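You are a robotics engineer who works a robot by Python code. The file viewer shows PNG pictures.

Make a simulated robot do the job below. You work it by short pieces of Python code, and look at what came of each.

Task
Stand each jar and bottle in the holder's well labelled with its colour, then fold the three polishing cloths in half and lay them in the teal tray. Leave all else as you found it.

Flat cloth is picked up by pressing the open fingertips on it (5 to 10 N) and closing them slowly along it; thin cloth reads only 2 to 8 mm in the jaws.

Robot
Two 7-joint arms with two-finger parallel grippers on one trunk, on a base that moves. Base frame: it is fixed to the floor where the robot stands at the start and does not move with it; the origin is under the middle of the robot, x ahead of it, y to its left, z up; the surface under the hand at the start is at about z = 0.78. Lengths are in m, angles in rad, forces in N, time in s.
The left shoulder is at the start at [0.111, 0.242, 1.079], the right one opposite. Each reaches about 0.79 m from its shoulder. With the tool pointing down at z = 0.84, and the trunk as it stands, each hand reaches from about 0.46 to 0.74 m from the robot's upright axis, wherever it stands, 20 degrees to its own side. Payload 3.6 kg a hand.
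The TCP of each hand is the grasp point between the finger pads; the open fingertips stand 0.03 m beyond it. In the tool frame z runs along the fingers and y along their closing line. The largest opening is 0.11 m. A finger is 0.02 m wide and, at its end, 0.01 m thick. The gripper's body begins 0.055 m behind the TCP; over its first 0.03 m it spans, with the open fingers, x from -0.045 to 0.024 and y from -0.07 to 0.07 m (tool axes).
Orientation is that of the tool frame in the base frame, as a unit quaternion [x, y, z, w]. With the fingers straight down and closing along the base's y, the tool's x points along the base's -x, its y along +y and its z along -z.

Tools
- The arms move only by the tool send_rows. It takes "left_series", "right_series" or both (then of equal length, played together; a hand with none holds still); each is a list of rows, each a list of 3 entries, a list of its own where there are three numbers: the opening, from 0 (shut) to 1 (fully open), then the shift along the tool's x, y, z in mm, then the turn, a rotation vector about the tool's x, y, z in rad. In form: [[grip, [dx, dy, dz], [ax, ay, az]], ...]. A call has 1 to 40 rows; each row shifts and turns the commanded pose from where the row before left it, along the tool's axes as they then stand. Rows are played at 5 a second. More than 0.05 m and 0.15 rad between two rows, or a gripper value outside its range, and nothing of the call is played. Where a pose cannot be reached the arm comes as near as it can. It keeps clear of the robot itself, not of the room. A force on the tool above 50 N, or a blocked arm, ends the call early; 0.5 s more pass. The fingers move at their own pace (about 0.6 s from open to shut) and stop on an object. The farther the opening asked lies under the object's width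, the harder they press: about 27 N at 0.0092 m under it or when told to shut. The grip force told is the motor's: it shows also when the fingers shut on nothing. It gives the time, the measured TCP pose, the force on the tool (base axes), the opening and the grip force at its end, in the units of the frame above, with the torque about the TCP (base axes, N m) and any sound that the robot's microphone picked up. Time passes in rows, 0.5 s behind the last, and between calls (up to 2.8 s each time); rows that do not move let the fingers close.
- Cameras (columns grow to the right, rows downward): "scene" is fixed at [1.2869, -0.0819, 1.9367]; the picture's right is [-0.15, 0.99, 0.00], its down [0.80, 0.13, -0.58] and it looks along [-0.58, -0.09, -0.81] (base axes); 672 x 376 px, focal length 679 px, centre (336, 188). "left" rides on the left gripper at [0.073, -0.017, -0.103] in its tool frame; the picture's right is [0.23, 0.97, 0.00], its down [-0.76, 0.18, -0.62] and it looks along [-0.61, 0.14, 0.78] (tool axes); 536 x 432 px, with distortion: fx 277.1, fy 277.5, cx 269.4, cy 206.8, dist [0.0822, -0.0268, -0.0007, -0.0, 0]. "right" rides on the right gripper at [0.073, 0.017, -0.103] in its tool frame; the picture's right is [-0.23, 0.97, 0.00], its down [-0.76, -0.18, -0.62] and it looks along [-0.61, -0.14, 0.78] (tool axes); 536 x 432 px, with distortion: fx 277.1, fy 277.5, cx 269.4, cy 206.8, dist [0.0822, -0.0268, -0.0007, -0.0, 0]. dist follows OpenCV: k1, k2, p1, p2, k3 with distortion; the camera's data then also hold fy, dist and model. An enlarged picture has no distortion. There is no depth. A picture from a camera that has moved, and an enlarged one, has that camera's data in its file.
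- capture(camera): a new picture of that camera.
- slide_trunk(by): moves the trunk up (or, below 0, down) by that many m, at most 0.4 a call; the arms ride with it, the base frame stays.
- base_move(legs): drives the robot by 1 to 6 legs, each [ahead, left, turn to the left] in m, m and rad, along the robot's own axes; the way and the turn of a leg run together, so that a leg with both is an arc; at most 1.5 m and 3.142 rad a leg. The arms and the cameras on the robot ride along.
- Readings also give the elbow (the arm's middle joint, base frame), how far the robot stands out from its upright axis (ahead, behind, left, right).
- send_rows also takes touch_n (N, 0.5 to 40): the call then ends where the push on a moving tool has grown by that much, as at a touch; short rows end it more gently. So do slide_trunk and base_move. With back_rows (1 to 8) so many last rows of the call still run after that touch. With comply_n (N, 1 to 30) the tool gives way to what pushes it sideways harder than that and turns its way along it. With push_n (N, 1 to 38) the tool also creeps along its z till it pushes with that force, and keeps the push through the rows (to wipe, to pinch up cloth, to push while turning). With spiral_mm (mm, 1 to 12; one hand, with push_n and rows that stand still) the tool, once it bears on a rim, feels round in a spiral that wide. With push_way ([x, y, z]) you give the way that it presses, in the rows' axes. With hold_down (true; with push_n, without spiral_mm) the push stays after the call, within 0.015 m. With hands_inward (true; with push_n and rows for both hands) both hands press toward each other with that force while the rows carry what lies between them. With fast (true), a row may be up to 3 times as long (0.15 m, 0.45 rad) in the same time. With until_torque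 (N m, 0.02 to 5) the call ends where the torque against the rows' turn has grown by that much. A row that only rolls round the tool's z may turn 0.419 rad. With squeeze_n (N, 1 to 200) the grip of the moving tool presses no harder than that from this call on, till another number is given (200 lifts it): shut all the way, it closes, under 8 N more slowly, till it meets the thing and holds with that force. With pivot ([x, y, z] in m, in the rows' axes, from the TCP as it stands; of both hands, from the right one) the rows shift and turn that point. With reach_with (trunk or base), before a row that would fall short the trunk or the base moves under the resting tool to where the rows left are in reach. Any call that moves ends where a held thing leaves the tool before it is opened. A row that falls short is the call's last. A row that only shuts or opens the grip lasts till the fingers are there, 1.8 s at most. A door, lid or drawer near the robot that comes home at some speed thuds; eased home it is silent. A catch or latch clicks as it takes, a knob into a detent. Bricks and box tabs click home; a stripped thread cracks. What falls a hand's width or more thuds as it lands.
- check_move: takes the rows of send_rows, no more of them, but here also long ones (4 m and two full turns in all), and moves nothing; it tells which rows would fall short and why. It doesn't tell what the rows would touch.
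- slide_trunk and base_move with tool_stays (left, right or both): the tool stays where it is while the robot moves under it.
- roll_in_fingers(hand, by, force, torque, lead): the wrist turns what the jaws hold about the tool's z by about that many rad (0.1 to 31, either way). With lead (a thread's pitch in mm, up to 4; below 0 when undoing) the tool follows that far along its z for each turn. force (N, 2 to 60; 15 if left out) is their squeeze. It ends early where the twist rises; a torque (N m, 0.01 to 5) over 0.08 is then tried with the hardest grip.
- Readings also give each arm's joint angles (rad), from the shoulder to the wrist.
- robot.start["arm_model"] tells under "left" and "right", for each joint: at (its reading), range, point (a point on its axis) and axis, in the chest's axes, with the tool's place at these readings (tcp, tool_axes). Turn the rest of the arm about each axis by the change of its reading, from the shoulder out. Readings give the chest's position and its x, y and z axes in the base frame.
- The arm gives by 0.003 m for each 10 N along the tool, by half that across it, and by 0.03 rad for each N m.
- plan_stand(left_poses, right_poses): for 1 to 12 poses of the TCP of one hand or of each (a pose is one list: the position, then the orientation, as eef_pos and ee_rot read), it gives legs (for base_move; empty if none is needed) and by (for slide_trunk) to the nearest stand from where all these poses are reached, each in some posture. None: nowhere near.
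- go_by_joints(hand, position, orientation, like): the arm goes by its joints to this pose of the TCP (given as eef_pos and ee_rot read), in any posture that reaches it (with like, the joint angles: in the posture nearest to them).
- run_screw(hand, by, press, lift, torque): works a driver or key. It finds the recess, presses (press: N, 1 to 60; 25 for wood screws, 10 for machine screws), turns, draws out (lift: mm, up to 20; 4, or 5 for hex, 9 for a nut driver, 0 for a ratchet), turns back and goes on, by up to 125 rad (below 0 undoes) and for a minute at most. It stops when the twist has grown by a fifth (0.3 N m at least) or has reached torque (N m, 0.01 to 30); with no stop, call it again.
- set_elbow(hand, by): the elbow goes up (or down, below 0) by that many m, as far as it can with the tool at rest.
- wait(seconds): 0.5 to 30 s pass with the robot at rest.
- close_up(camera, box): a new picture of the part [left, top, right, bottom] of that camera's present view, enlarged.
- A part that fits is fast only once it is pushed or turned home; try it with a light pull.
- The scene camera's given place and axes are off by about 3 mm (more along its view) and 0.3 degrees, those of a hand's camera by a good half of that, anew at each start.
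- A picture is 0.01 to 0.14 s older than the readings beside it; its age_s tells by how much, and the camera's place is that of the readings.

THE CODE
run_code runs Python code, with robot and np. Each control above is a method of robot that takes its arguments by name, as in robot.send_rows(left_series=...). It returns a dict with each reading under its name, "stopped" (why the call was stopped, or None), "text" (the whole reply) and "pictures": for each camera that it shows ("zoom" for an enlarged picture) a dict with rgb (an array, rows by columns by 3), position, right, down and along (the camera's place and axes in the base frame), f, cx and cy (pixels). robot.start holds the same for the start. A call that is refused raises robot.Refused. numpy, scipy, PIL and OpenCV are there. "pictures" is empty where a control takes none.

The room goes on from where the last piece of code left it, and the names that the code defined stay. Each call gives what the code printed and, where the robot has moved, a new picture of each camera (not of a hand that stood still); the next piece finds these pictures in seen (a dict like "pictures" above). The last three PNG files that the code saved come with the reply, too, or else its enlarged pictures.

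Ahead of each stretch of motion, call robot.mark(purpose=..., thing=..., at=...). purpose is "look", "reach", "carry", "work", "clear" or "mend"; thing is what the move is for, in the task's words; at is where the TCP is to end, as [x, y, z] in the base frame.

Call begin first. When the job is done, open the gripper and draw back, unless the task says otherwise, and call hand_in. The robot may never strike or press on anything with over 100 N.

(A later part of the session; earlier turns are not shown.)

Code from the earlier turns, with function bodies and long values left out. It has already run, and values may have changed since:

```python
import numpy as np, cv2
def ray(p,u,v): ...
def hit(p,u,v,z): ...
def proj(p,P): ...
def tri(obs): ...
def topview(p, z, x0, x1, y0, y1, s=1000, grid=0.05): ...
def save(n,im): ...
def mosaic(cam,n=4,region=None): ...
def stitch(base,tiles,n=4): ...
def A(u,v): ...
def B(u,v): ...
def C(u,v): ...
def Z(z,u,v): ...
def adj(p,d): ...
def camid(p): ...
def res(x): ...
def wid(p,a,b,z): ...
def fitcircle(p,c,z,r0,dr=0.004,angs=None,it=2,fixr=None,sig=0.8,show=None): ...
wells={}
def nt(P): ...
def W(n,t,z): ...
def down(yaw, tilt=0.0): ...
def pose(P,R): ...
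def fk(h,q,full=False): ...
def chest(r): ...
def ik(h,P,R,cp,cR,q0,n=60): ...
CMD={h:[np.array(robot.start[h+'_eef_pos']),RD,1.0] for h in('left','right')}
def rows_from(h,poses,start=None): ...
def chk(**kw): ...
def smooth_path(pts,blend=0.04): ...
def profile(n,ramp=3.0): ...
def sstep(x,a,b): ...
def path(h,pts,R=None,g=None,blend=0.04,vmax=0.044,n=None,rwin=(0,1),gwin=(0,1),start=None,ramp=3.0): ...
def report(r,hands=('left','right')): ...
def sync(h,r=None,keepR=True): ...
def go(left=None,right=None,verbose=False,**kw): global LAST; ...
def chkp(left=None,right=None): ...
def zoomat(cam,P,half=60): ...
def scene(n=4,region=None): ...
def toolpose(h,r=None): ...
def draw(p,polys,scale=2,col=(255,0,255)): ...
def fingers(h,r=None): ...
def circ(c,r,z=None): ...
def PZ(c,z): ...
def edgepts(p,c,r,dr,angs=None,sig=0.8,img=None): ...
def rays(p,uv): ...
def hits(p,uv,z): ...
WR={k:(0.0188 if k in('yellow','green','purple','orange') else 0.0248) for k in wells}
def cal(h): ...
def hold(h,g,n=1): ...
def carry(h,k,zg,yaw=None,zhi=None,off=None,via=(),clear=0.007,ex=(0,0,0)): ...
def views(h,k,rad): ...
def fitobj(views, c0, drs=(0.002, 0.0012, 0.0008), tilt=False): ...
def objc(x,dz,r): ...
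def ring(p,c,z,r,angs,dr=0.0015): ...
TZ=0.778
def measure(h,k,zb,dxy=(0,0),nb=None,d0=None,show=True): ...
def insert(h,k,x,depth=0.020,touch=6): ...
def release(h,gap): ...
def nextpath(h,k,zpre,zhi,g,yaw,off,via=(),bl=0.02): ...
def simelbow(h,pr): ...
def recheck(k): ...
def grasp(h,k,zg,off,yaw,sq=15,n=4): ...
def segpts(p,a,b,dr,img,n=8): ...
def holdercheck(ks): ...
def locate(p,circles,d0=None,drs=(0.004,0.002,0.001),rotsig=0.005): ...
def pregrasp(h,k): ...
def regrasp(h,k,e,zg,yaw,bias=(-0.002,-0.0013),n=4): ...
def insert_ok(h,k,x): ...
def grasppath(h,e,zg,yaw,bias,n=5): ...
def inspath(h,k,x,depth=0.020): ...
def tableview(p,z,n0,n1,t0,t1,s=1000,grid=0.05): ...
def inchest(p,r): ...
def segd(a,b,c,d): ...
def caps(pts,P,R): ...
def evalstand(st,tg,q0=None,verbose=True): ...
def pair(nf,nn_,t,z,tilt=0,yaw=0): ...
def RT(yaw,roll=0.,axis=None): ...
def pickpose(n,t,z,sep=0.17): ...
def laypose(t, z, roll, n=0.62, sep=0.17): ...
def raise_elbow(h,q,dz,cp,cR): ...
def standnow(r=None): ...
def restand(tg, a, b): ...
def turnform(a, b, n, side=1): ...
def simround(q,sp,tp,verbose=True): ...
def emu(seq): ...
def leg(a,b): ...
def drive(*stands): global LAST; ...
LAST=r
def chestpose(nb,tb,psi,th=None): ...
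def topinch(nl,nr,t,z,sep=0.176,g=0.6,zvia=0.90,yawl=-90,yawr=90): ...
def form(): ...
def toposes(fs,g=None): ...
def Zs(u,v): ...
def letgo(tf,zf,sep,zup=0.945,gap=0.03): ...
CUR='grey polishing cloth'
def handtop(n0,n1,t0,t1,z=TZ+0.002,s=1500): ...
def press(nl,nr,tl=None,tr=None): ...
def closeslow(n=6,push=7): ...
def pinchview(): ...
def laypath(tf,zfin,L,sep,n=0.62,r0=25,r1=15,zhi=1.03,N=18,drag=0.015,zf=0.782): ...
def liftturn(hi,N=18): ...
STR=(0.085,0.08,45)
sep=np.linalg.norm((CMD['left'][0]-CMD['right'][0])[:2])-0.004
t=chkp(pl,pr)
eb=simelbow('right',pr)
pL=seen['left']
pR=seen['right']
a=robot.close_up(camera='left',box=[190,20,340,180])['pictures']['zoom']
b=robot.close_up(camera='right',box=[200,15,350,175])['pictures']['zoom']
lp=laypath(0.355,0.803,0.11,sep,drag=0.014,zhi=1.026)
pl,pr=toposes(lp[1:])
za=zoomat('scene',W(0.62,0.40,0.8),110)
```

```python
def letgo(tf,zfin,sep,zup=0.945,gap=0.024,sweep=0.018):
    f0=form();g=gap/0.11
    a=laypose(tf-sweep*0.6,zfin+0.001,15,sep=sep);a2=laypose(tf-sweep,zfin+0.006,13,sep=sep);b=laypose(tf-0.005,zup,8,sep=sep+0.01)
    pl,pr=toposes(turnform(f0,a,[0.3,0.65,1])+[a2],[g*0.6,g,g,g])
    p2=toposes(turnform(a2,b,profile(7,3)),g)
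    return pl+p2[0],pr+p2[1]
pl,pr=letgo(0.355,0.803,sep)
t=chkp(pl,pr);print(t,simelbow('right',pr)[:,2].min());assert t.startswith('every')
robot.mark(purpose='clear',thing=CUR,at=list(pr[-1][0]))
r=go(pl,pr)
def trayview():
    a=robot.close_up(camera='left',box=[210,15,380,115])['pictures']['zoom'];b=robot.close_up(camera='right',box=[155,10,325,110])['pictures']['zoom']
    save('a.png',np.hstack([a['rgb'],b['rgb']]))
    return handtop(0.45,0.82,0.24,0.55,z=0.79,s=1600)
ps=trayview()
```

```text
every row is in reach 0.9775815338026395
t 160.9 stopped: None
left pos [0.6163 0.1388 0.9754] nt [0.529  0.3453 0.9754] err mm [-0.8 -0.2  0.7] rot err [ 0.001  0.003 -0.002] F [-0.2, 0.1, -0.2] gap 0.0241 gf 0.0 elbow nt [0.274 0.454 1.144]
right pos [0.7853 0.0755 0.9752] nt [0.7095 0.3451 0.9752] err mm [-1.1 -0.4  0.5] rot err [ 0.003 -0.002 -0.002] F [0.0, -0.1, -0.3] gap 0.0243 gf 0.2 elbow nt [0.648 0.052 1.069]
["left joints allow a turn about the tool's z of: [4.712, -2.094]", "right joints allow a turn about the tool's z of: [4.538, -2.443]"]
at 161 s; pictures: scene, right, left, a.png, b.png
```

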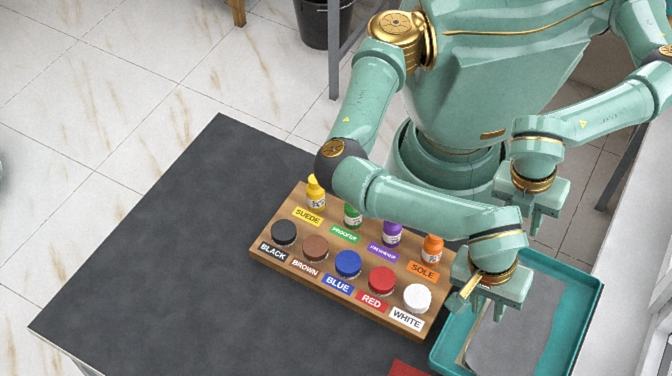

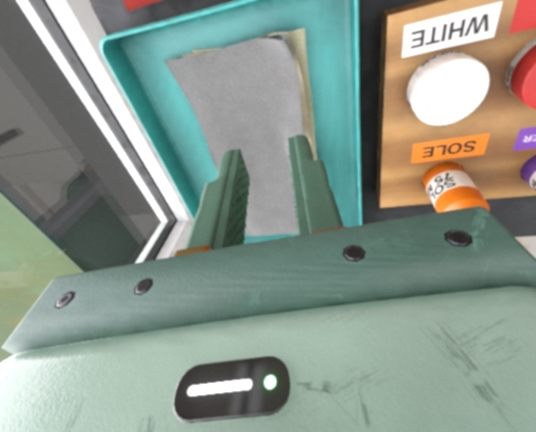

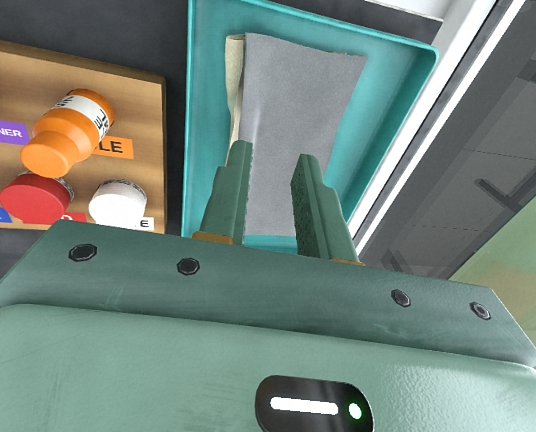

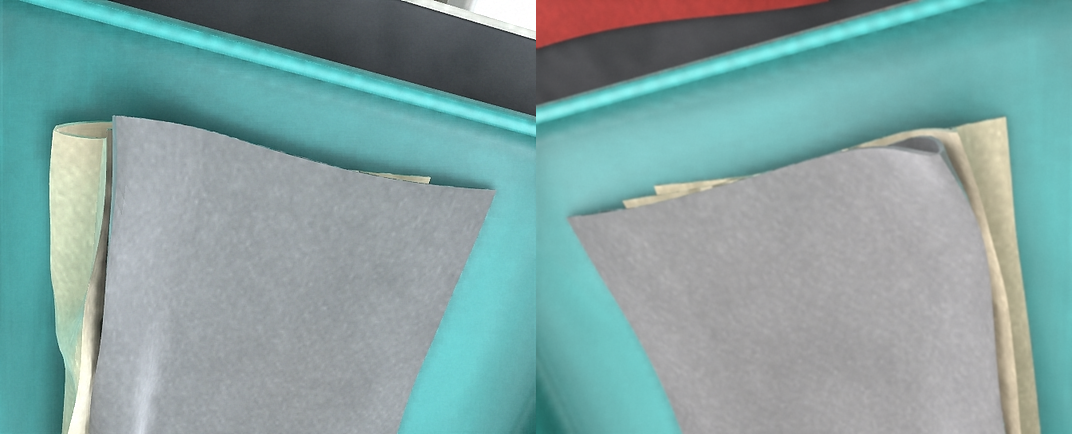

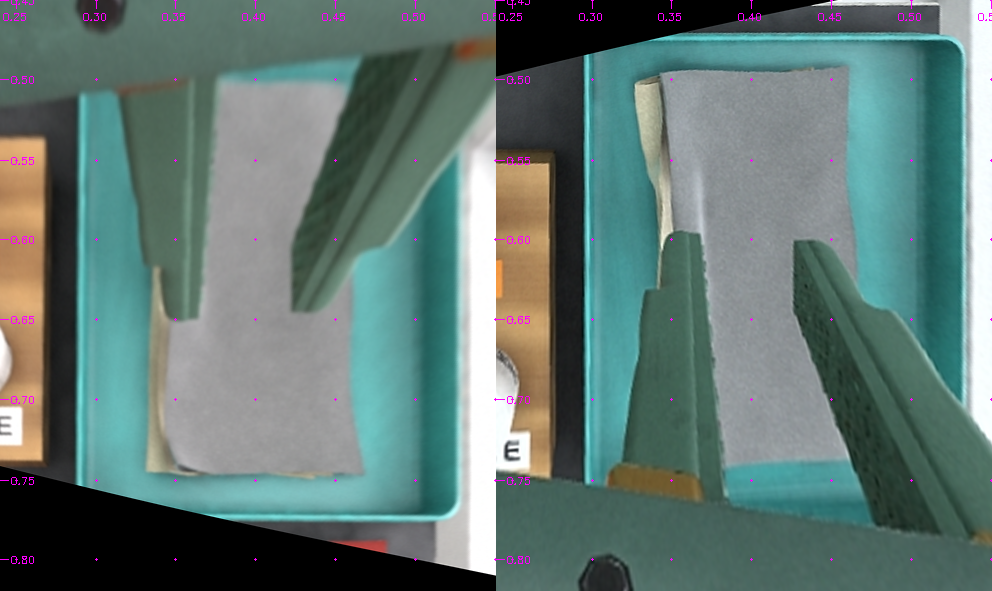

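```python
for h in CMD: sync(h,keepR=False)
st0=standnow()
for SRD in[(0.25,0.19,10),(0.25,0.20,8),(0.25,0.18,11)]:
    print(SRD,emu([(pickpose(0.91,0.364,0.90,0.17),SRD),(pickpose(0.91,0.364,0.808,0.17),SRD)]));evalstand(SRD,pickpose(0.91,0.364,0.81,0.17))
```

```text
(0.25, 0.19, 10) every row is in reach
   left err 0.0002 q [ 1.65  0.12 -1.24  0.64  1.83 -1.94 -0.63] elbow [0.627 0.512 1.005] ext 0.588
   right err 0.0002 q [ 1.71 -0.08 -1.47  0.61  1.98 -1.84 -0.13] elbow [0.701 0.079 1.019] ext 0.59
   arm gap 0.08
(0.25, 0.2, 8) every row is in reach
   left err 0.0001 q [ 1.63  0.19 -1.24  0.76  1.85 -1.96 -0.55] elbow [0.632 0.531 1.   ] ext 0.579
   right err 0.0002 q [ 1.71 -0.14 -1.46  0.53  1.97 -1.84 -0.18] elbow [0.691 0.091 1.021] ext 0.594
   arm gap 0.08
(0.25, 0.18, 11) every row is in reach
   left err 0.0002 q [ 1.66  0.08 -1.23  0.57  1.82 -1.92 -0.69] elbow [0.625 0.497 1.009] ext 0.592
   right err 0.0002 q [ 1.71 -0.08 -1.47  0.6   1.98 -1.84 -0.12] elbow [0.703 0.077 1.02 ] ext 0.591
   arm gap 0.08
at 161 s; pictures: scene
```

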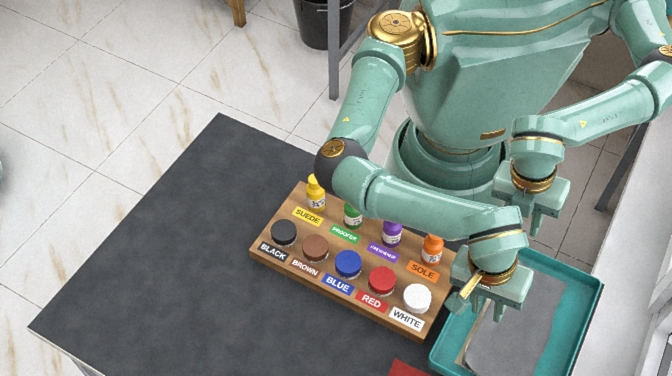

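```python
CUR='red polishing cloth'
robot.mark(purpose='reach',thing=CUR,at=list(W(0.908,0.277,0.81)))
SRD=(0.25,0.183,10.8)
r=drive(SRD);assert not r['stopped']
for h in CMD: sync(h,keepR=False)
pl,pr=topinch(0.908,0.908,0.364,0.84,sep=0.172,g=0.042/0.11)
t=chkp(pl,pr);el=simelbow('left',pl);print(len(pl),t,el[-1],el[:,1].max(),simelbow('right',pr)[-1]);assert t.startswith('every') and el[:,1].max()<0.515
r=go(pl,pr)
ps=handtop(0.74,1.08,0.19,0.54)
```

```text
legs [[ 0.197  0.014 -0.602]] stand [ 0.2536  0.1842 10.5901 16.1528]
t 164.7 stopped: None
left pos [ 0.7742 -0.1296  0.9748] nt [0.7707 0.149  0.9748] err mm [ 0.4 -0.7 -0.6] rot err [ 0.001 -0.    -0.003] F [-0.1, 0.1, -0.1] gap 0.0241 gf 0.1 elbow nt [0.621 0.383 1.144]
right pos [ 0.8773 -0.277   0.975 ] nt [0.9188 0.0469 0.975 ] err mm [ 0.7  0.2 -0.2] rot err [ 0.001  0.001 -0.003] F [0.2, -0.1, -0.3] gap 0.0243 gf 0.1 elbow nt [ 0.7   -0.159  1.069]
['trunk travel left (down, up): [-0.178, 0.585]', 'robot x, y, heading: [0.3055, 0.0851, -0.174]', 'stands out: [0.68, 0.32, 0.31, 0.49]']
12 every row is in reach [0.6272 0.5187 1.0151] 0.5273309936446484 [0.7126 0.0645 1.0388]
Traceback (most recent call last):
  File "code77", line 8, in <module>
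    t=chkp(pl,pr);el=simelbow('left',pl);print(len(pl),t,el[-1],el[:,1].max(),simelbow('right',pr)[-1]);assert t.startswith('every') and el[:,1].max()<0.515
                                                                                                               ^^^^^^^^^^^^^^^^^^^^^^^^^^^^^^^^^^^^^^^^^^^^^
AssertionError
at 165 s; pictures: scene, right, left
```

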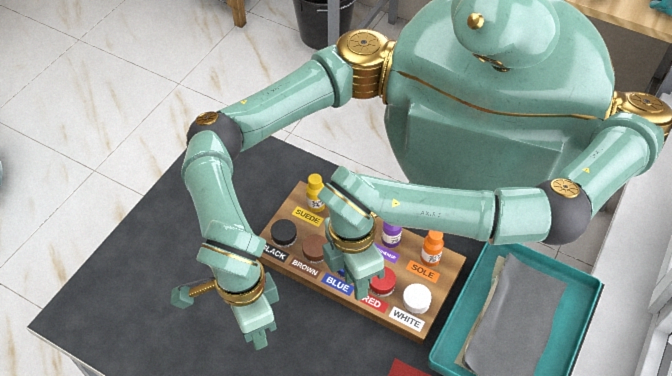

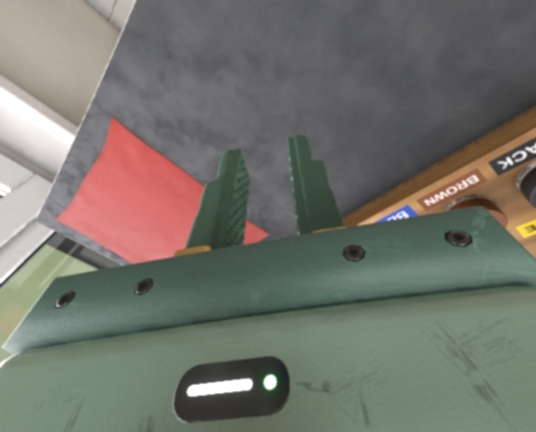

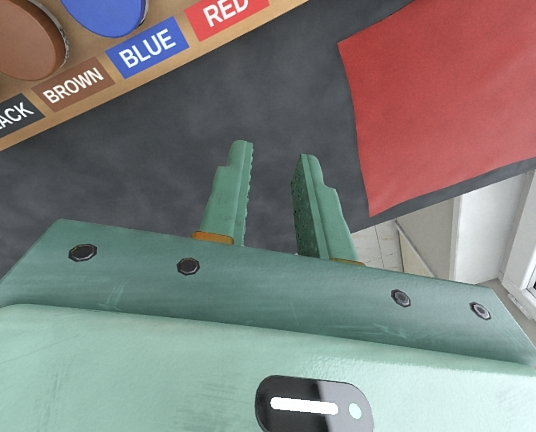

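```python
ps=handtop(0.74,1.08,0.19,0.54)
print([nt(hit(ps[1],*c,TZ+.002)).round(3) for c in((337,42),(370,217))],[nt(hit(ps[0],*c,TZ+.002)).round(3) for c in((112,117),(56,221))])
cp,cR=chest(LAST)
for dz in(0.05,0.07):
    q=raise_elbow('left',np.array(LAST['left_joint angles']),dz,cp,cR);o=[]
    for P,R,g in pl: q,e,pts=ik('left',P,R,cp,cR,q);o.append(nt(pts[3]))
    print(dz,o[-1],np.array(o)[:,1].max(),q.round(2))
```

```text
[array([0.784, 0.243, 0.78 ]), array([1.037, 0.241, 0.78 ])] [array([1.039, 0.233, 0.78 ]), array([1.039, 0.487, 0.78 ])]
0.05 [0.6291 0.524  1.0529] 0.5306306007324844 [ 1.84  0.17 -1.69  0.71  2.21 -1.79 -0.65]
0.07 [0.63   0.5202 1.0694] 0.5254544797584783 [ 1.91  0.15 -1.91  0.71  2.37 -1.68 -0.71]
at 165 s; pictures: b.png
```

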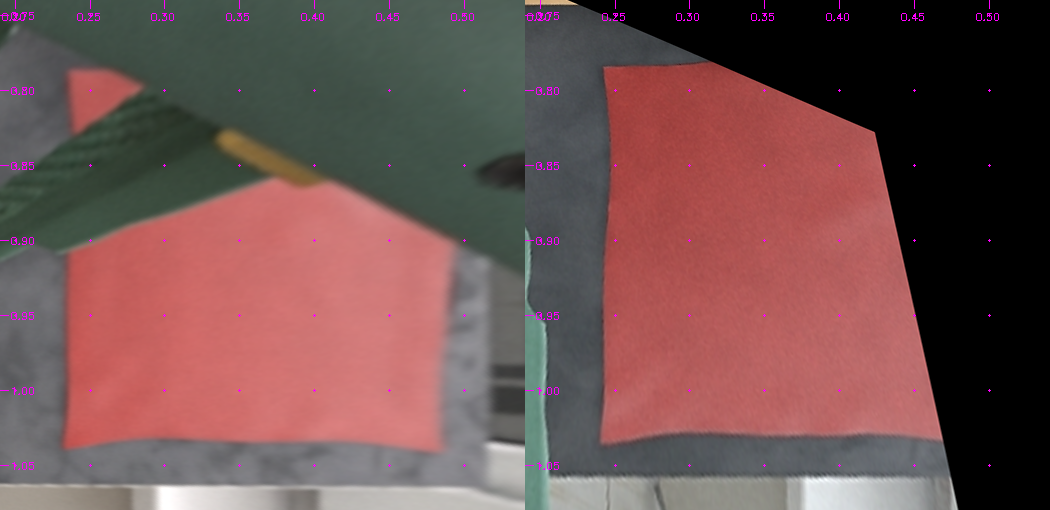

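```python
N=13
pl=path('left',[W(0.895,0.33,0.93),W(0.909,0.446,0.87),W(0.909,0.446,0.84)],R=RT(-90),g=0.042/0.11,blend=[0.06,0.03],rwin=(0,0.9),gwin=(0,.7),n=N)
pr=path('right',[W(0.909,0.277,0.89),W(0.909,0.277,0.84)],R=RT(90),g=0.042/0.11,blend=0.06,rwin=(0,0.9),gwin=(0,.7),n=N)
t=chkp(pl,pr);el=simelbow('left',pl);print(t,el[-1],el[:,1].max(),simelbow('right',pr)[-1],min(np.linalg.norm((a[0]-b[0])[:2]) for a,b in zip(pl,pr)));assert t.startswith('every') and el[:,1].max()<0.517
r=go(pl,pr)
ps=handtop(0.74,1.08,0.19,0.54)
```

```text
every row is in reach [0.6284 0.5162 1.0193] 0.5169378428670975 [0.7126 0.0644 1.0384] 0.12844961912593128
t 167.9 stopped: None
left pos [1.0071 0.1013 0.8404] nt [0.9083 0.4467 0.8404] err mm [-0.4  0.9  0.4] rot err [-0.003 -0.002  0.003] F [-0.1, -0.1, -0.2] gap 0.0422 gf 0.0 elbow nt [0.627 0.52  1.018]
right pos [ 0.9482 -0.0578  0.8402] nt [0.9087 0.277  0.8402] err mm [-0.3  0.2  0.2] rot err [ 0.001 -0.002  0.004] F [0.0, 0.1, -0.2] gap 0.0424 gf 0.1 elbow nt [0.712 0.063 1.037]
["left joints allow a turn about the tool's z of: [2.443, -3.665]", "right joints allow a turn about the tool's z of: [3.316, -2.967]"]
at 168 s; pictures: scene, right, left, b.png
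```

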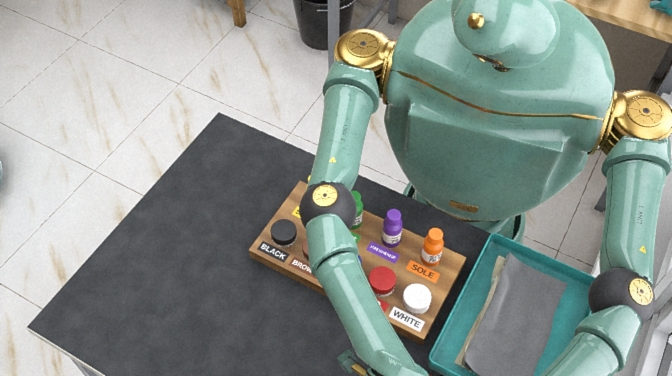

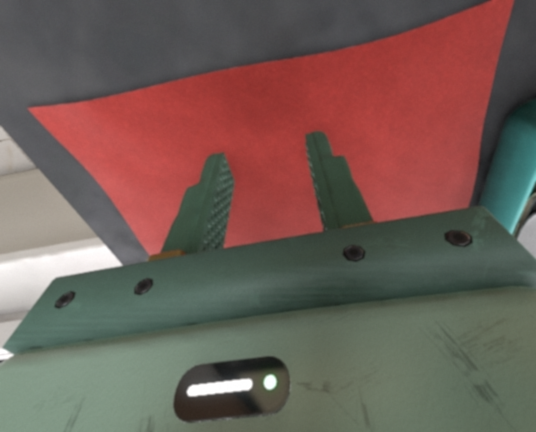

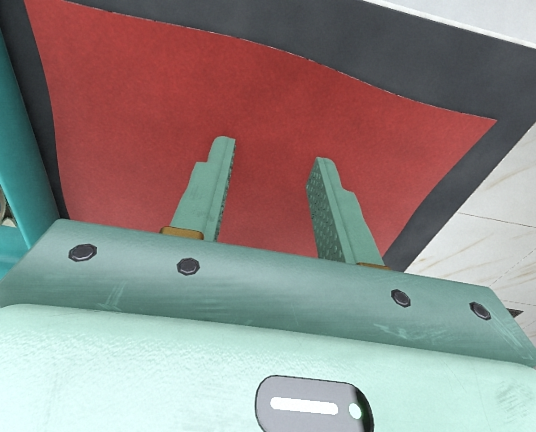

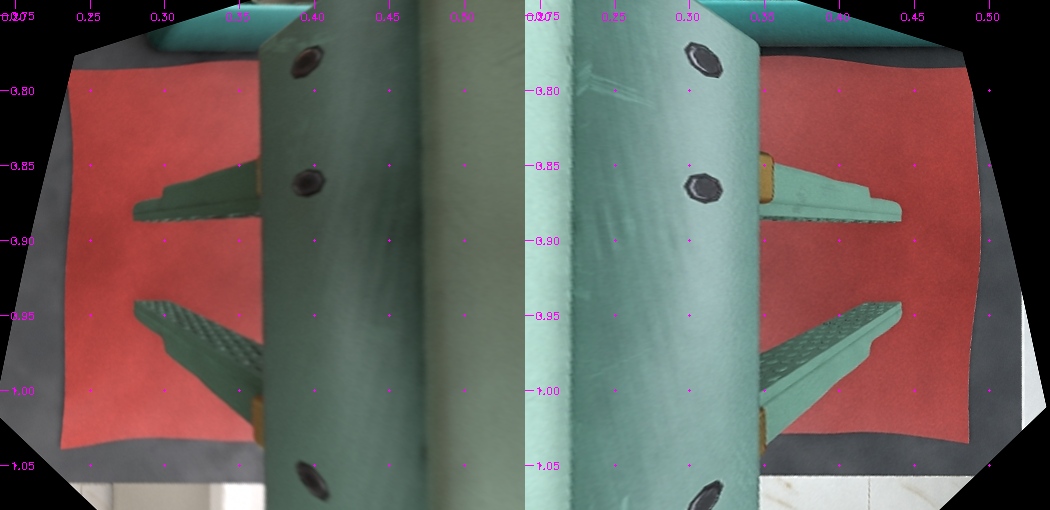

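```python
robot.mark(purpose='reach',thing=CUR,at=list(W(0.9097,0.277,0.812)))
r=press(0.907,0.9097,0.446,0.2765)
assert min(r['left_force'][2],r['right_force'][2])>4.5
robot.mark(purpose='work',thing=CUR,at=list(CMD['right'][0]))
r=closeslow()
pinchview()
st0=standnow();STR=(0.087,0.085,45.5)
sep=np.linalg.norm((CMD['left'][0]-CMD['right'][0])[:2])-0.003
lp=laypath(0.366,0.813,0.11,sep,drag=0.008,n=0.618)
hi=restand(lp[0],STR,st0);fs=liftturn(hi)
print(emu([(f,st0) for f in fs[1::2]]+[(f,STR) for f in lp[2::2]]))
pl,pr=toposes(fs[:-1]);print(simelbow('left',pl)[:,1].max(),np.array([np.r_[nt(f['left'][0]),nt(f['right'][0])] for f in fs[::3]]).round(3))
q=None
for f in fs[2::3]: q=evalstand(st0,f,q,False)
for i in(0,8,18): q=evalstand(STR,lp[i],q)
```

```text
t 169.1 stopped: None
left pos [1.0058 0.1009 0.8134] nt [0.9072 0.4459 0.8134] err mm [ 0.1 -0.2 -0.1] rot err [-0.003 -0.002  0.003] F [0.1, -0.2, 0.0] gap 0.0422 gf 0.1 elbow nt [0.625 0.517 1.005]
right pos [ 0.9489 -0.058   0.8166] nt [0.9094 0.2771 0.8166] err mm [-0.1  0.7  0.1] rot err [ 0.001 -0.002  0.004] F [0.1, -0.2, -0.3] gap 0.0424 gf 0.0 elbow nt [0.71  0.066 1.024]
["left joints allow a turn about the tool's z of: [2.443, -3.665]", "right joints allow a turn about the tool's z of: [3.316, -2.967]"]
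t 170.2 stopped: None
left pos [1.0052 0.1006 0.8101] nt [0.9067 0.4454 0.8101] err mm [-0.5 -0.5 -3.4] rot err [-0.002 -0.001  0.003] F [0.9, -0.1, 7.3] gap 0.0422 gf 0.0 elbow nt [0.626 0.514 1.003]
right pos [ 0.9486 -0.0587  0.8129] nt [0.9094 0.2763 0.8129] err mm [-0.4 -0.  -3.6] rot err [ 0.001 -0.002  0.004] F [-0.6, -0.5, 8.8] gap 0.0424 gf 0.1 elbow nt [0.709 0.068 1.022]
["left joints allow a turn about the tool's z of: [2.269, -3.665]", "right joints allow a turn about the tool's z of: [3.142, -2.967]"]
[0.09, 0.11, 0.02] [0.0, 0.07, 0.01]
t 172.9 stopped: None
left pos [1.0046 0.1006 0.8101] nt [0.9062 0.4452 0.8101] err mm [-0.6  0.   0. ] rot err [-0.005 -0.003  0.004] F [-0.3, -1.4, 8.7] gap 0.0023 gf 20.9 elbow nt [0.625 0.517 1.002]
right pos [ 0.9476 -0.0577  0.8126] nt [0.9081 0.2769 0.8126] err mm [-1.   1.  -0.3] rot err [-0.001 -0.006  0.006] F [-0.4, 1.8, 6.9] gap 0.0023 gf 20.8 elbow nt [0.71  0.066 1.021]
["left joints allow a turn about the tool's z of: [2.269, -3.665]", "right joints allow a turn about the tool's z of: [3.142, -2.967]"]
every row is in reach
0.5212572215946396 [[0.906 0.445 0.815 0.908 0.277 0.817]
 [0.906 0.444 0.876 0.908 0.278 0.878]
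 [0.903 0.437 0.943 0.911 0.272 0.946]
 [0.877 0.378 0.998 0.933 0.222 0.999]
 [0.848 0.291 1.037 0.957 0.168 1.037]
 [0.834 0.236 1.057 0.968 0.14  1.057]]
   left err 0.0001 q [ 2.29 -0.24 -1.64  0.88  2.48 -2.3   1.12] elbow [0.26  0.458 1.183] ext 0.567
   right err 0.0001 q [ 1.94  0.4  -1.06  1.    2.12 -2.1  -1.05] elbow [0.618 0.143 1.101] ext 0.555
   arm gap 0.069
   left err 0.0 q [ 2.03 -0.18 -1.74  1.11  2.13 -2.05  1.16] elbow [0.267 0.492 1.109] ext 0.541
   right err 0.0 q [ 1.61  0.48 -1.03  1.2   1.82 -1.75 -1.19] elbow [0.628 0.118 1.007] ext 0.528
   arm gap 0.07
   left err 0.0 q [ 1.89 -0.32 -1.75  1.12  2.1  -1.92  1.27] elbow [0.289 0.455 1.066] ext 0.54
   right err 0.0 q [ 1.46  0.75 -1.08  1.53  1.87 -1.81 -1.1 ] elbow [0.644 0.029 0.979] ext 0.474
   arm gap 0.072
at 173 s; pictures: scene, right, left, a.png
```

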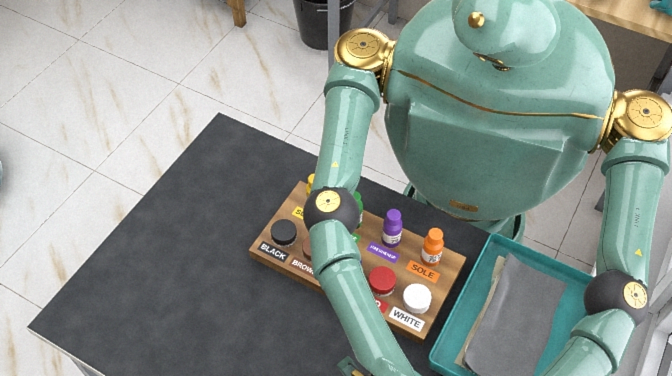

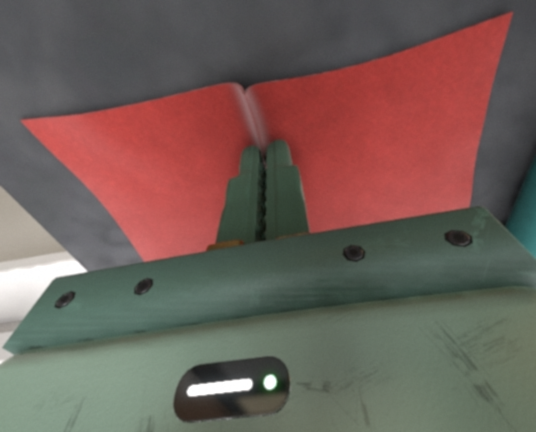

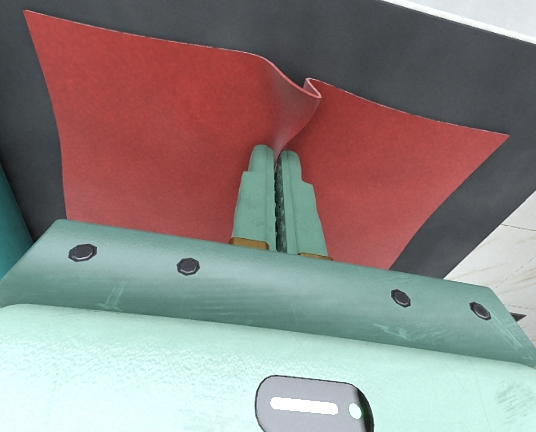

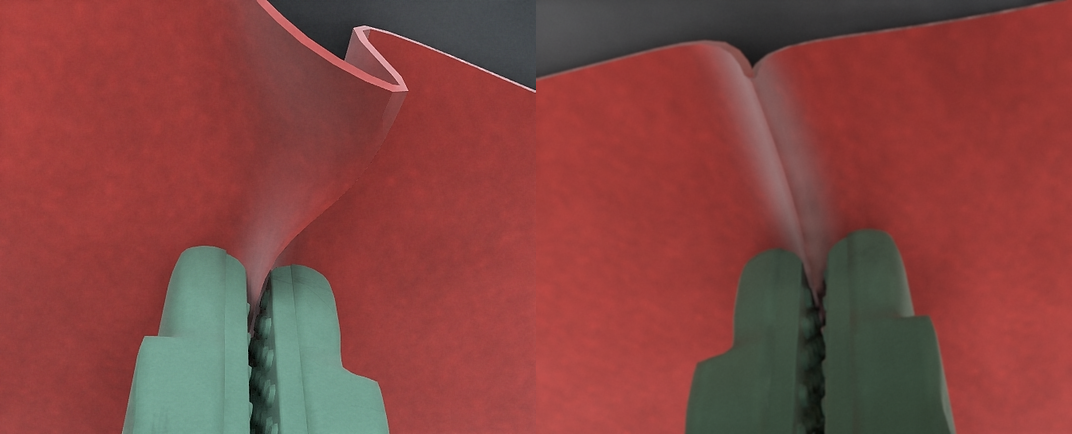

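```python
robot.mark(purpose='work',thing=CUR,at=list(pr[-1][0]))
r=go(pl,pr)
assert not r['stopped'] and min(r['left_finger_gap'],r['right_finger_gap'])>0.0015
robot.mark(purpose='carry',thing=CUR,at=list(lp[-1]['right'][0]))
r=drive(STR)
za=zoomat('scene',W(0.62,0.42,0.9),120);save('b.png',draw(za,[],1.5))
a=robot.close_up(camera='left',box=[190,15,340,175])['pictures']['zoom'];b=robot.close_up(camera='right',box=[200,15,350,175])['pictures']['zoom']
save('a.png',np.hstack([a['rgb'],b['rgb']]))
```

```text
t 176.9 stopped: None
left pos [ 0.8629 -0.0721  1.0528] nt [0.8337 0.2339 1.0528] err mm [ 0.5  0.2 -4.9] rot err [-0.006  0.002  0.   ] F [0.1, 0.5, -0.3] gap 0.0023 gf 20.2 elbow nt [0.61  0.396 1.181]
right pos [ 0.9573 -0.2091  1.0546] nt [0.97   0.1385 1.0546] err mm [ 1.  -0.8 -3.1] rot err [ 0.     0.004 -0.001] F [0.0, 0.0, -0.2] gap 0.0023 gf 20.2 elbow nt [ 0.723 -0.073  1.098]
["left joints allow a turn about the tool's z of: [4.538, -2.269]", "right joints allow a turn about the tool's z of: [4.538, -2.094]"]
legs [[-0.196 -0.01   0.609]] stand [ 0.0868  0.0844 45.5851 16.1349]
t 179.5 stopped: None
left pos [0.6608 0.2422 1.0535] nt [0.5346 0.4578 1.0535] err mm [ 0.6  0.2 -4.2] rot err [-0.    -0.005  0.001] F [-0.5, 0.3, -0.3] gap 0.0023 gf 20.2 elbow nt [0.259 0.463 1.182]
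right pos [0.8166 0.1842 1.0548] nt [0.7008 0.4578 1.0548] err mm [ 1.5 -0.2 -2.9] rot err [ 0.004 -0.001 -0.002] F [-0.2, 0.1, -0.1] gap 0.0023 gf 20.8 elbow nt [0.62  0.143 1.097]
['trunk travel left (down, up): [-0.178, 0.585]', 'robot x, y, heading: [0.111, 0.0455, 0.436]', 'stands out: [0.74, 0.32, 0.31, 0.42]']
at 181 s; pictures: scene, right, left, b.png, a.png
```

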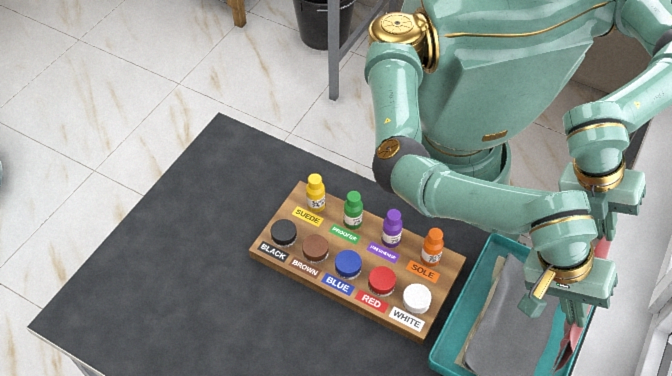

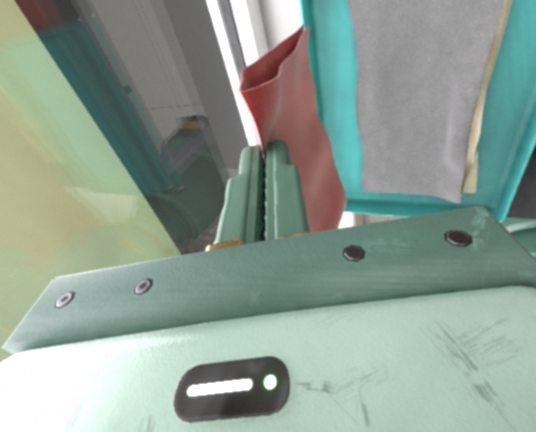

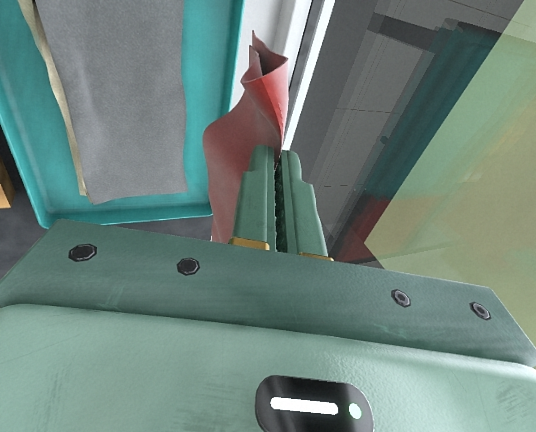

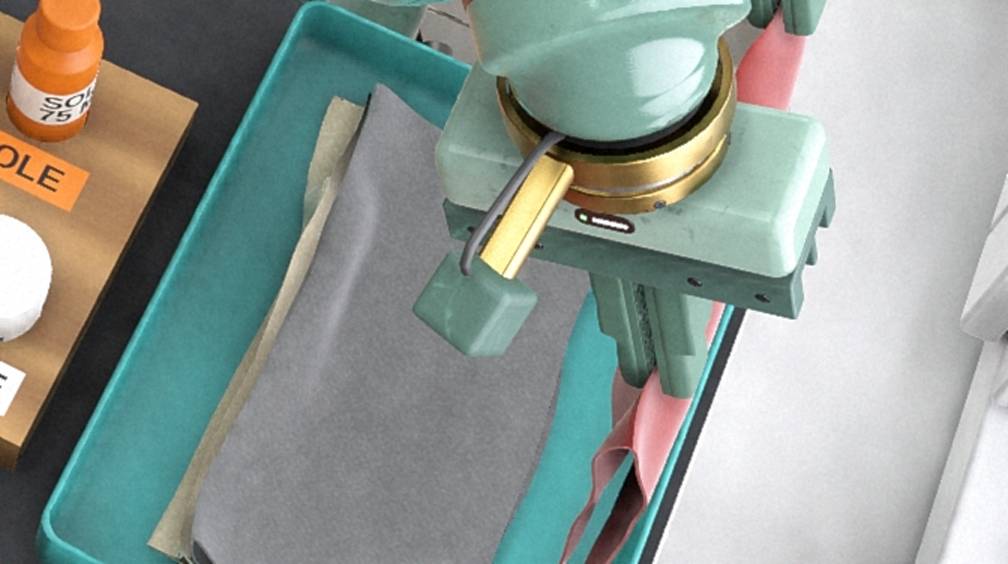

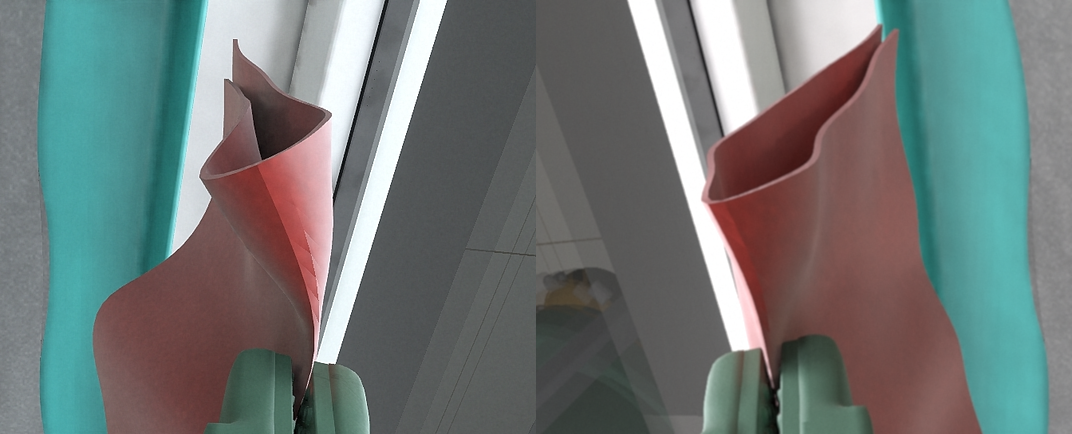

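```python
pL=seen['left'];pR=seen['right']
zr=robot.close_up(camera='right',box=[400,130,520,225])['pictures']['zoom'];zl=robot.close_up(camera='left',box=[30,130,150,225])['pictures']['zoom']
save('a.png',np.hstack([zr['rgb'],zl['rgb']]))
print([nt(hit(pL,*c,0.915)).round(3) for c in((254,30),(250,45),(204,140))],[nt(hit(pR,*c,0.915)).round(3) for c in((305,27),(345,200))])
print(tri([(za,378/1.5,85/1.5),(adj(pR,[0,0,-0.001,0,0,0]),461,203)]))
```

```text
[array([0.494, 0.491, 0.915]), array([0.503, 0.49 , 0.915]), array([0.582, 0.461, 0.915])] [array([0.742, 0.475, 0.915]), array([0.586, 0.455, 0.915])]
(array([0.581 , 0.1435, 0.7989]), [np.float64(0.0022260484289712778), np.float64(0.002226048428971302)])
at 181 s; pictures: a.png
```

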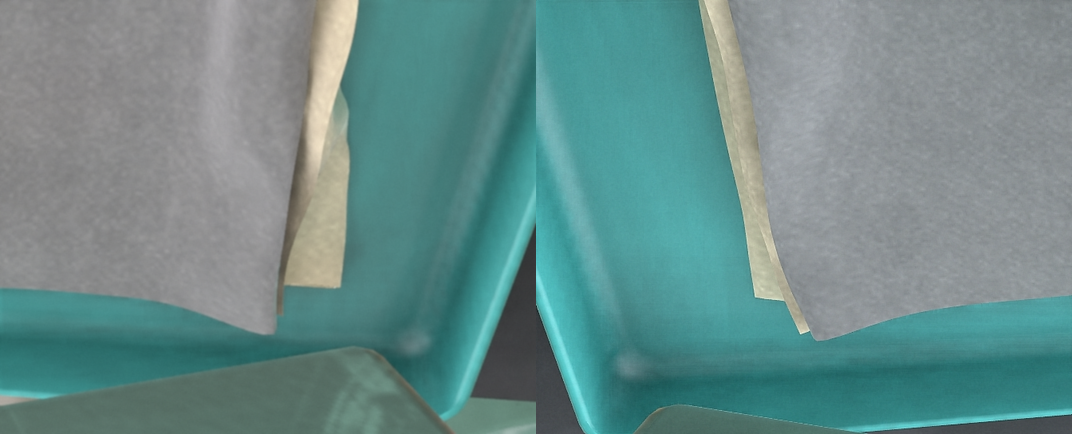

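```python
lp=laypath(0.363,0.811,0.11,sep,drag=0.005,zhi=1.026,n=0.619)
pl,pr=toposes(lp[1:]);eb=simelbow('right',pr);print(eb[:,2].min(),simelbow('left',pl)[:,1].max());assert chkp(pl,pr).startswith('every') and eb[:,2].min()>0.968
robot.mark(purpose='carry',thing=CUR,at=list(lp[-1]['right'][0]))
r=go(pl,pr)
za=zoomat('scene',W(0.62,0.40,0.8),110);save('a.png',draw(za,[],1.5))
```

```text
0.9754145668371982 0.4895589530945858
t 185.0 stopped: None
left pos [0.6281 0.1455 0.8393] nt [0.5377 0.3557 0.8393] err mm [ 1.4 -0.  -0.7] rot err [-0.002 -0.007 -0.001] F [-0.2, 0.5, -0.2] gap 0.0023 gf 19.9 elbow nt [0.289 0.453 1.064]
right pos [0.7816 0.0884 0.8395] nt [0.7015 0.3558 0.8395] err mm [ 0.1  0.6 -0.5] rot err [ 0.005 -0.003 -0.   ] F [0.4, 0.0, 0.1] gap 0.0023 gf 20.3 elbow nt [0.643 0.026 0.974]
["left joints allow a turn about the tool's z of: [4.538, -1.92]", "right joints allow a turn about the tool's z of: [4.189, -1.92]"]
at 185 s; pictures: scene, right, left, a.png
```

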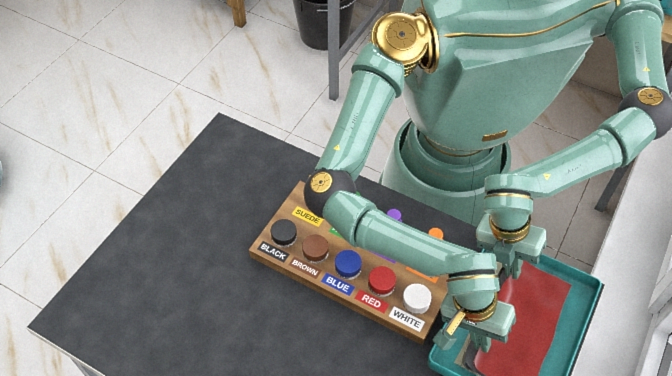

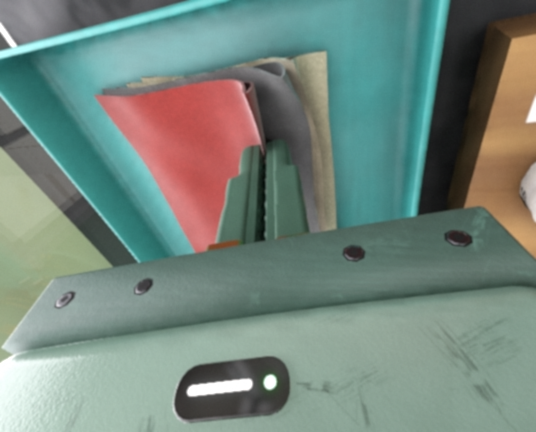

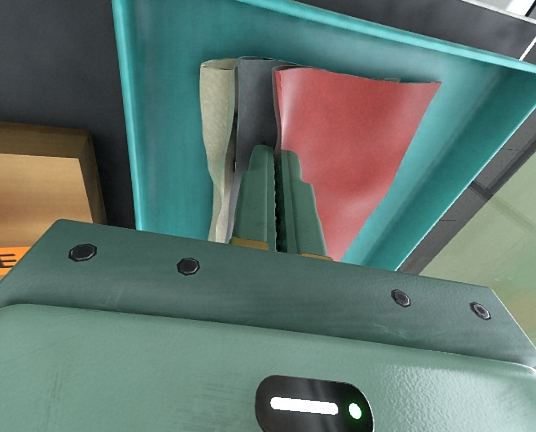

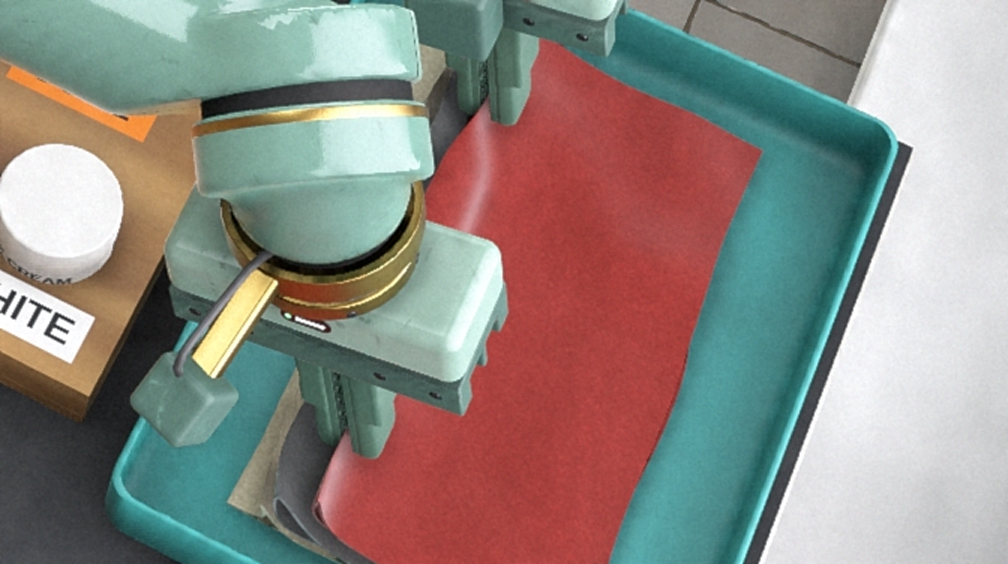

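```python
pl,pr=letgo(0.363,0.811,sep,zup=0.98,sweep=0.02)
gs=[None]*4+[0.22,0.22,0.4,0.65,0.9,1,1]
pl=[(P,R,g if x is None else x) for (P,R,g),x in zip(pl,gs)];pr=[(P,R,g if x is None else x) for (P,R,g),x in zip(pr,gs)]
t=chkp(pl,pr);print(t,simelbow('right',pr)[:,2].min());assert t.startswith('every')
robot.mark(purpose='clear',thing=CUR,at=list(pr[-1][0]))
r=go(pl,pr)
ps=trayview()
za=zoomat('scene',W(0.62,0.33,0.8),140);save('c.png',draw(za,[],1.7))
```

```text
every row is in reach 0.9742629425394893
t 187.6 stopped: None
left pos [0.6226 0.1456 1.0097] nt [0.5325 0.3539 1.0097] err mm [ 0.2  0.  -0. ] rot err [ 0.005  0.    -0.004] F [0.0, 0.2, -0.4] gap 0.11 gf 0.2 elbow nt [0.273 0.45  1.16 ]
right pos [0.7864 0.0846 1.0089] nt [0.7073 0.354  1.0089] err mm [-0.2  0.2 -0.8] rot err [ 0.004 -0.004 -0.004] F [0.1, -0.1, -0.2] gap 0.11 gf 0.0 elbow nt [0.648 0.065 1.086]
["left joints allow a turn about the tool's z of: [4.712, -2.094]", "right joints allow a turn about the tool's z of: [4.538, -2.443]"]
at 188 s; pictures: scene, right, left, a.png, b.png, c.png
```

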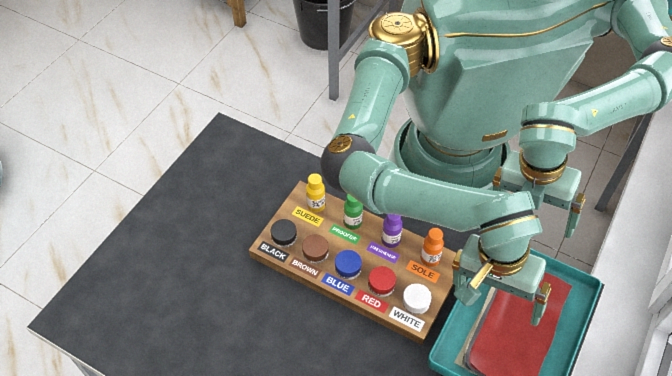

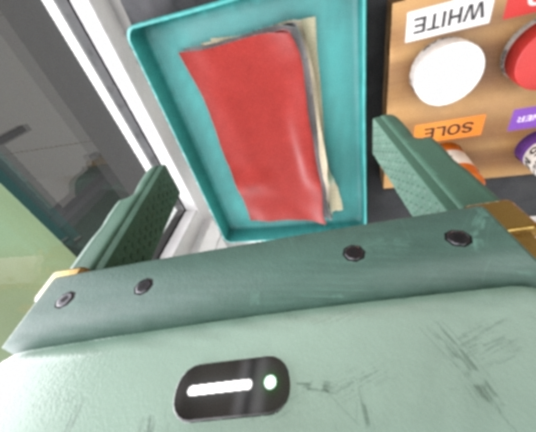

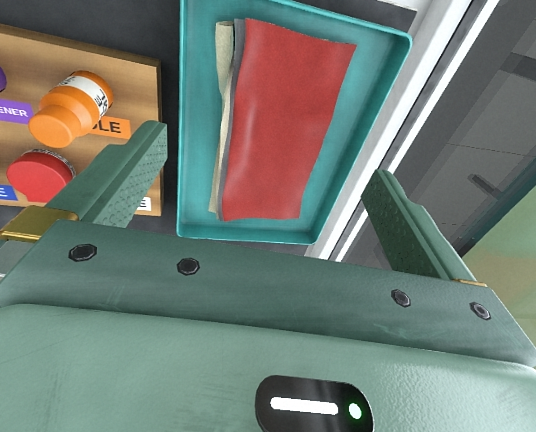

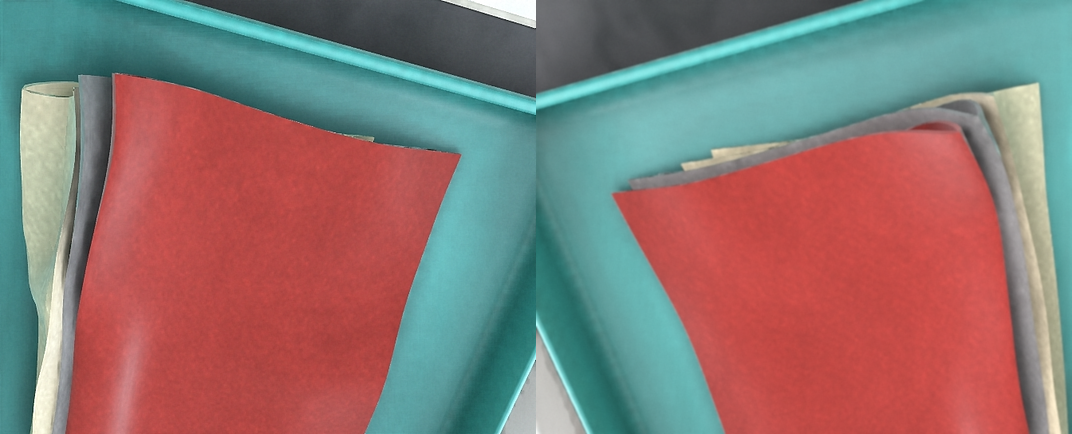

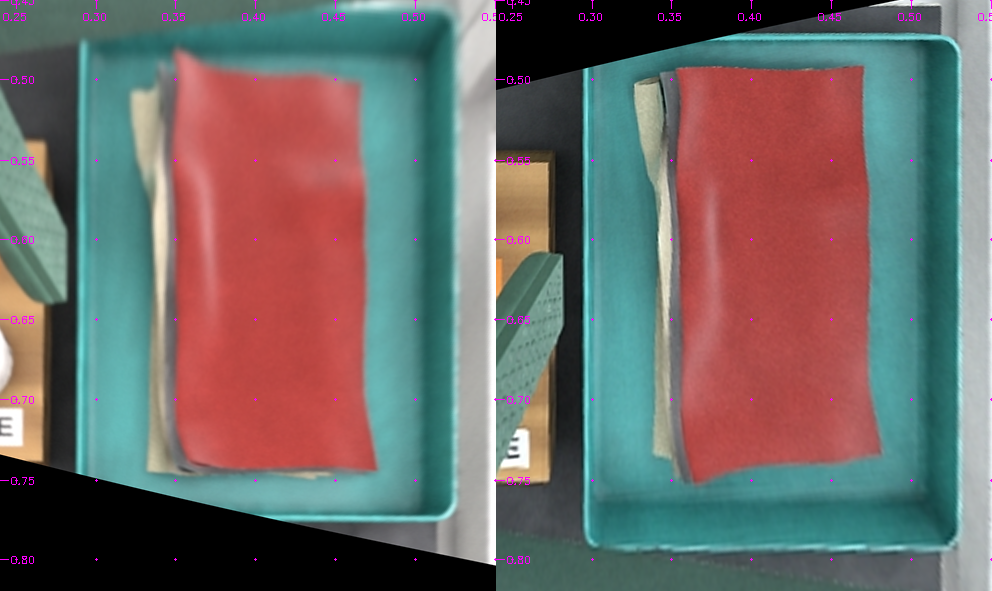

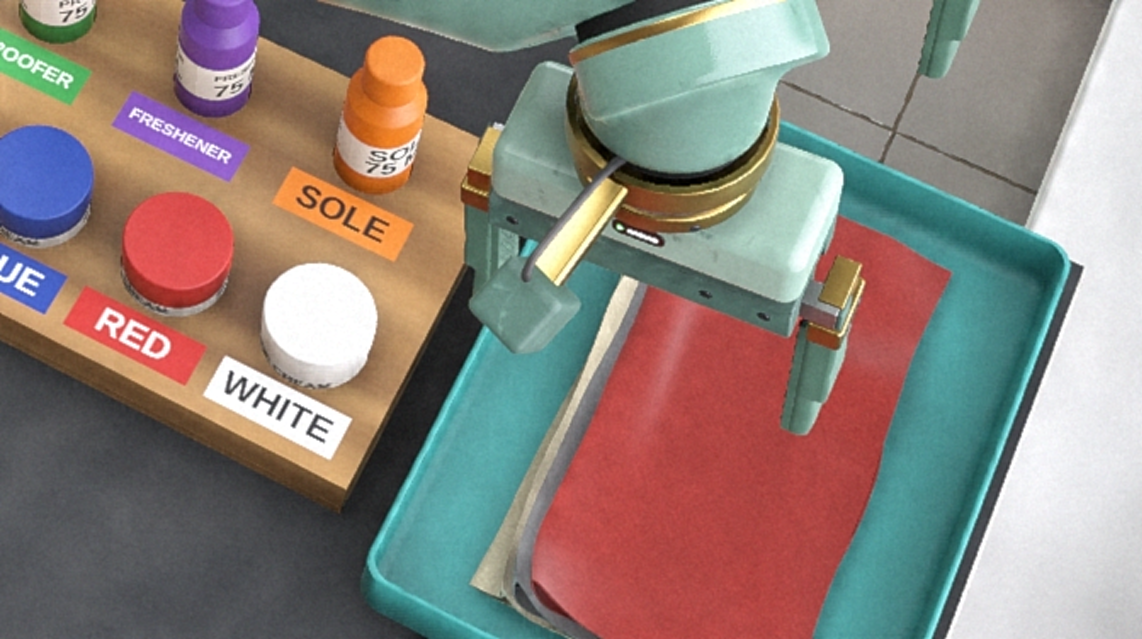

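```python
S4=scene(4,(230,140,620,376));save('a.png',cv2.resize(S4['rgb'][600:1504,950:2450],None,fx=0.85,fy=0.85,interpolation=cv2.INTER_AREA))
for k in wells:
    c=PZ(wells[k],0.830 if WR[k]>.02 else 0.892);rr=0.0248 if WR[k]>.02 else .0128
    o=fitcircle(S4,c,c[2],rr,0.002,fixr=rr);print(k,((o[0]-wells[k])[:2]*1000).round(1),round(o[3],2))
pL,pR=ps[1],ps[0]
print('red fold corners',nt(tri([(pL,245,18),(pR,325,225)])[0]),nt(tri([(pL,224,221),(pR,289,33)])[0]))
print('red hem corners',nt(tri([(pL,357,44),(pR,251,220)])[0]),nt(tri([(pL,299,218),(pR,180,52)])[0]))
```

```text
yellow [ 0.4 -0.3] 0.89
green [-0.4  0.3] 0.51
purple [-0.5  0.4] 0.61
orange [-0.3  0.1] 0.82
black [-0.   0.3] 0.79
brown [0.1 0.4] 0.76
blue [-0.7  0. ] 0.85
red [-0.8  0.6] 1.0
white [ 0.8 -0.1] 0.88
red fold corners [0.4917 0.3501 0.8035] [0.7389 0.3593 0.8047]
red hem corners [0.4916 0.472  0.7798] [0.7426 0.4836 0.7786]
at 188 s; pictures: a.png
```

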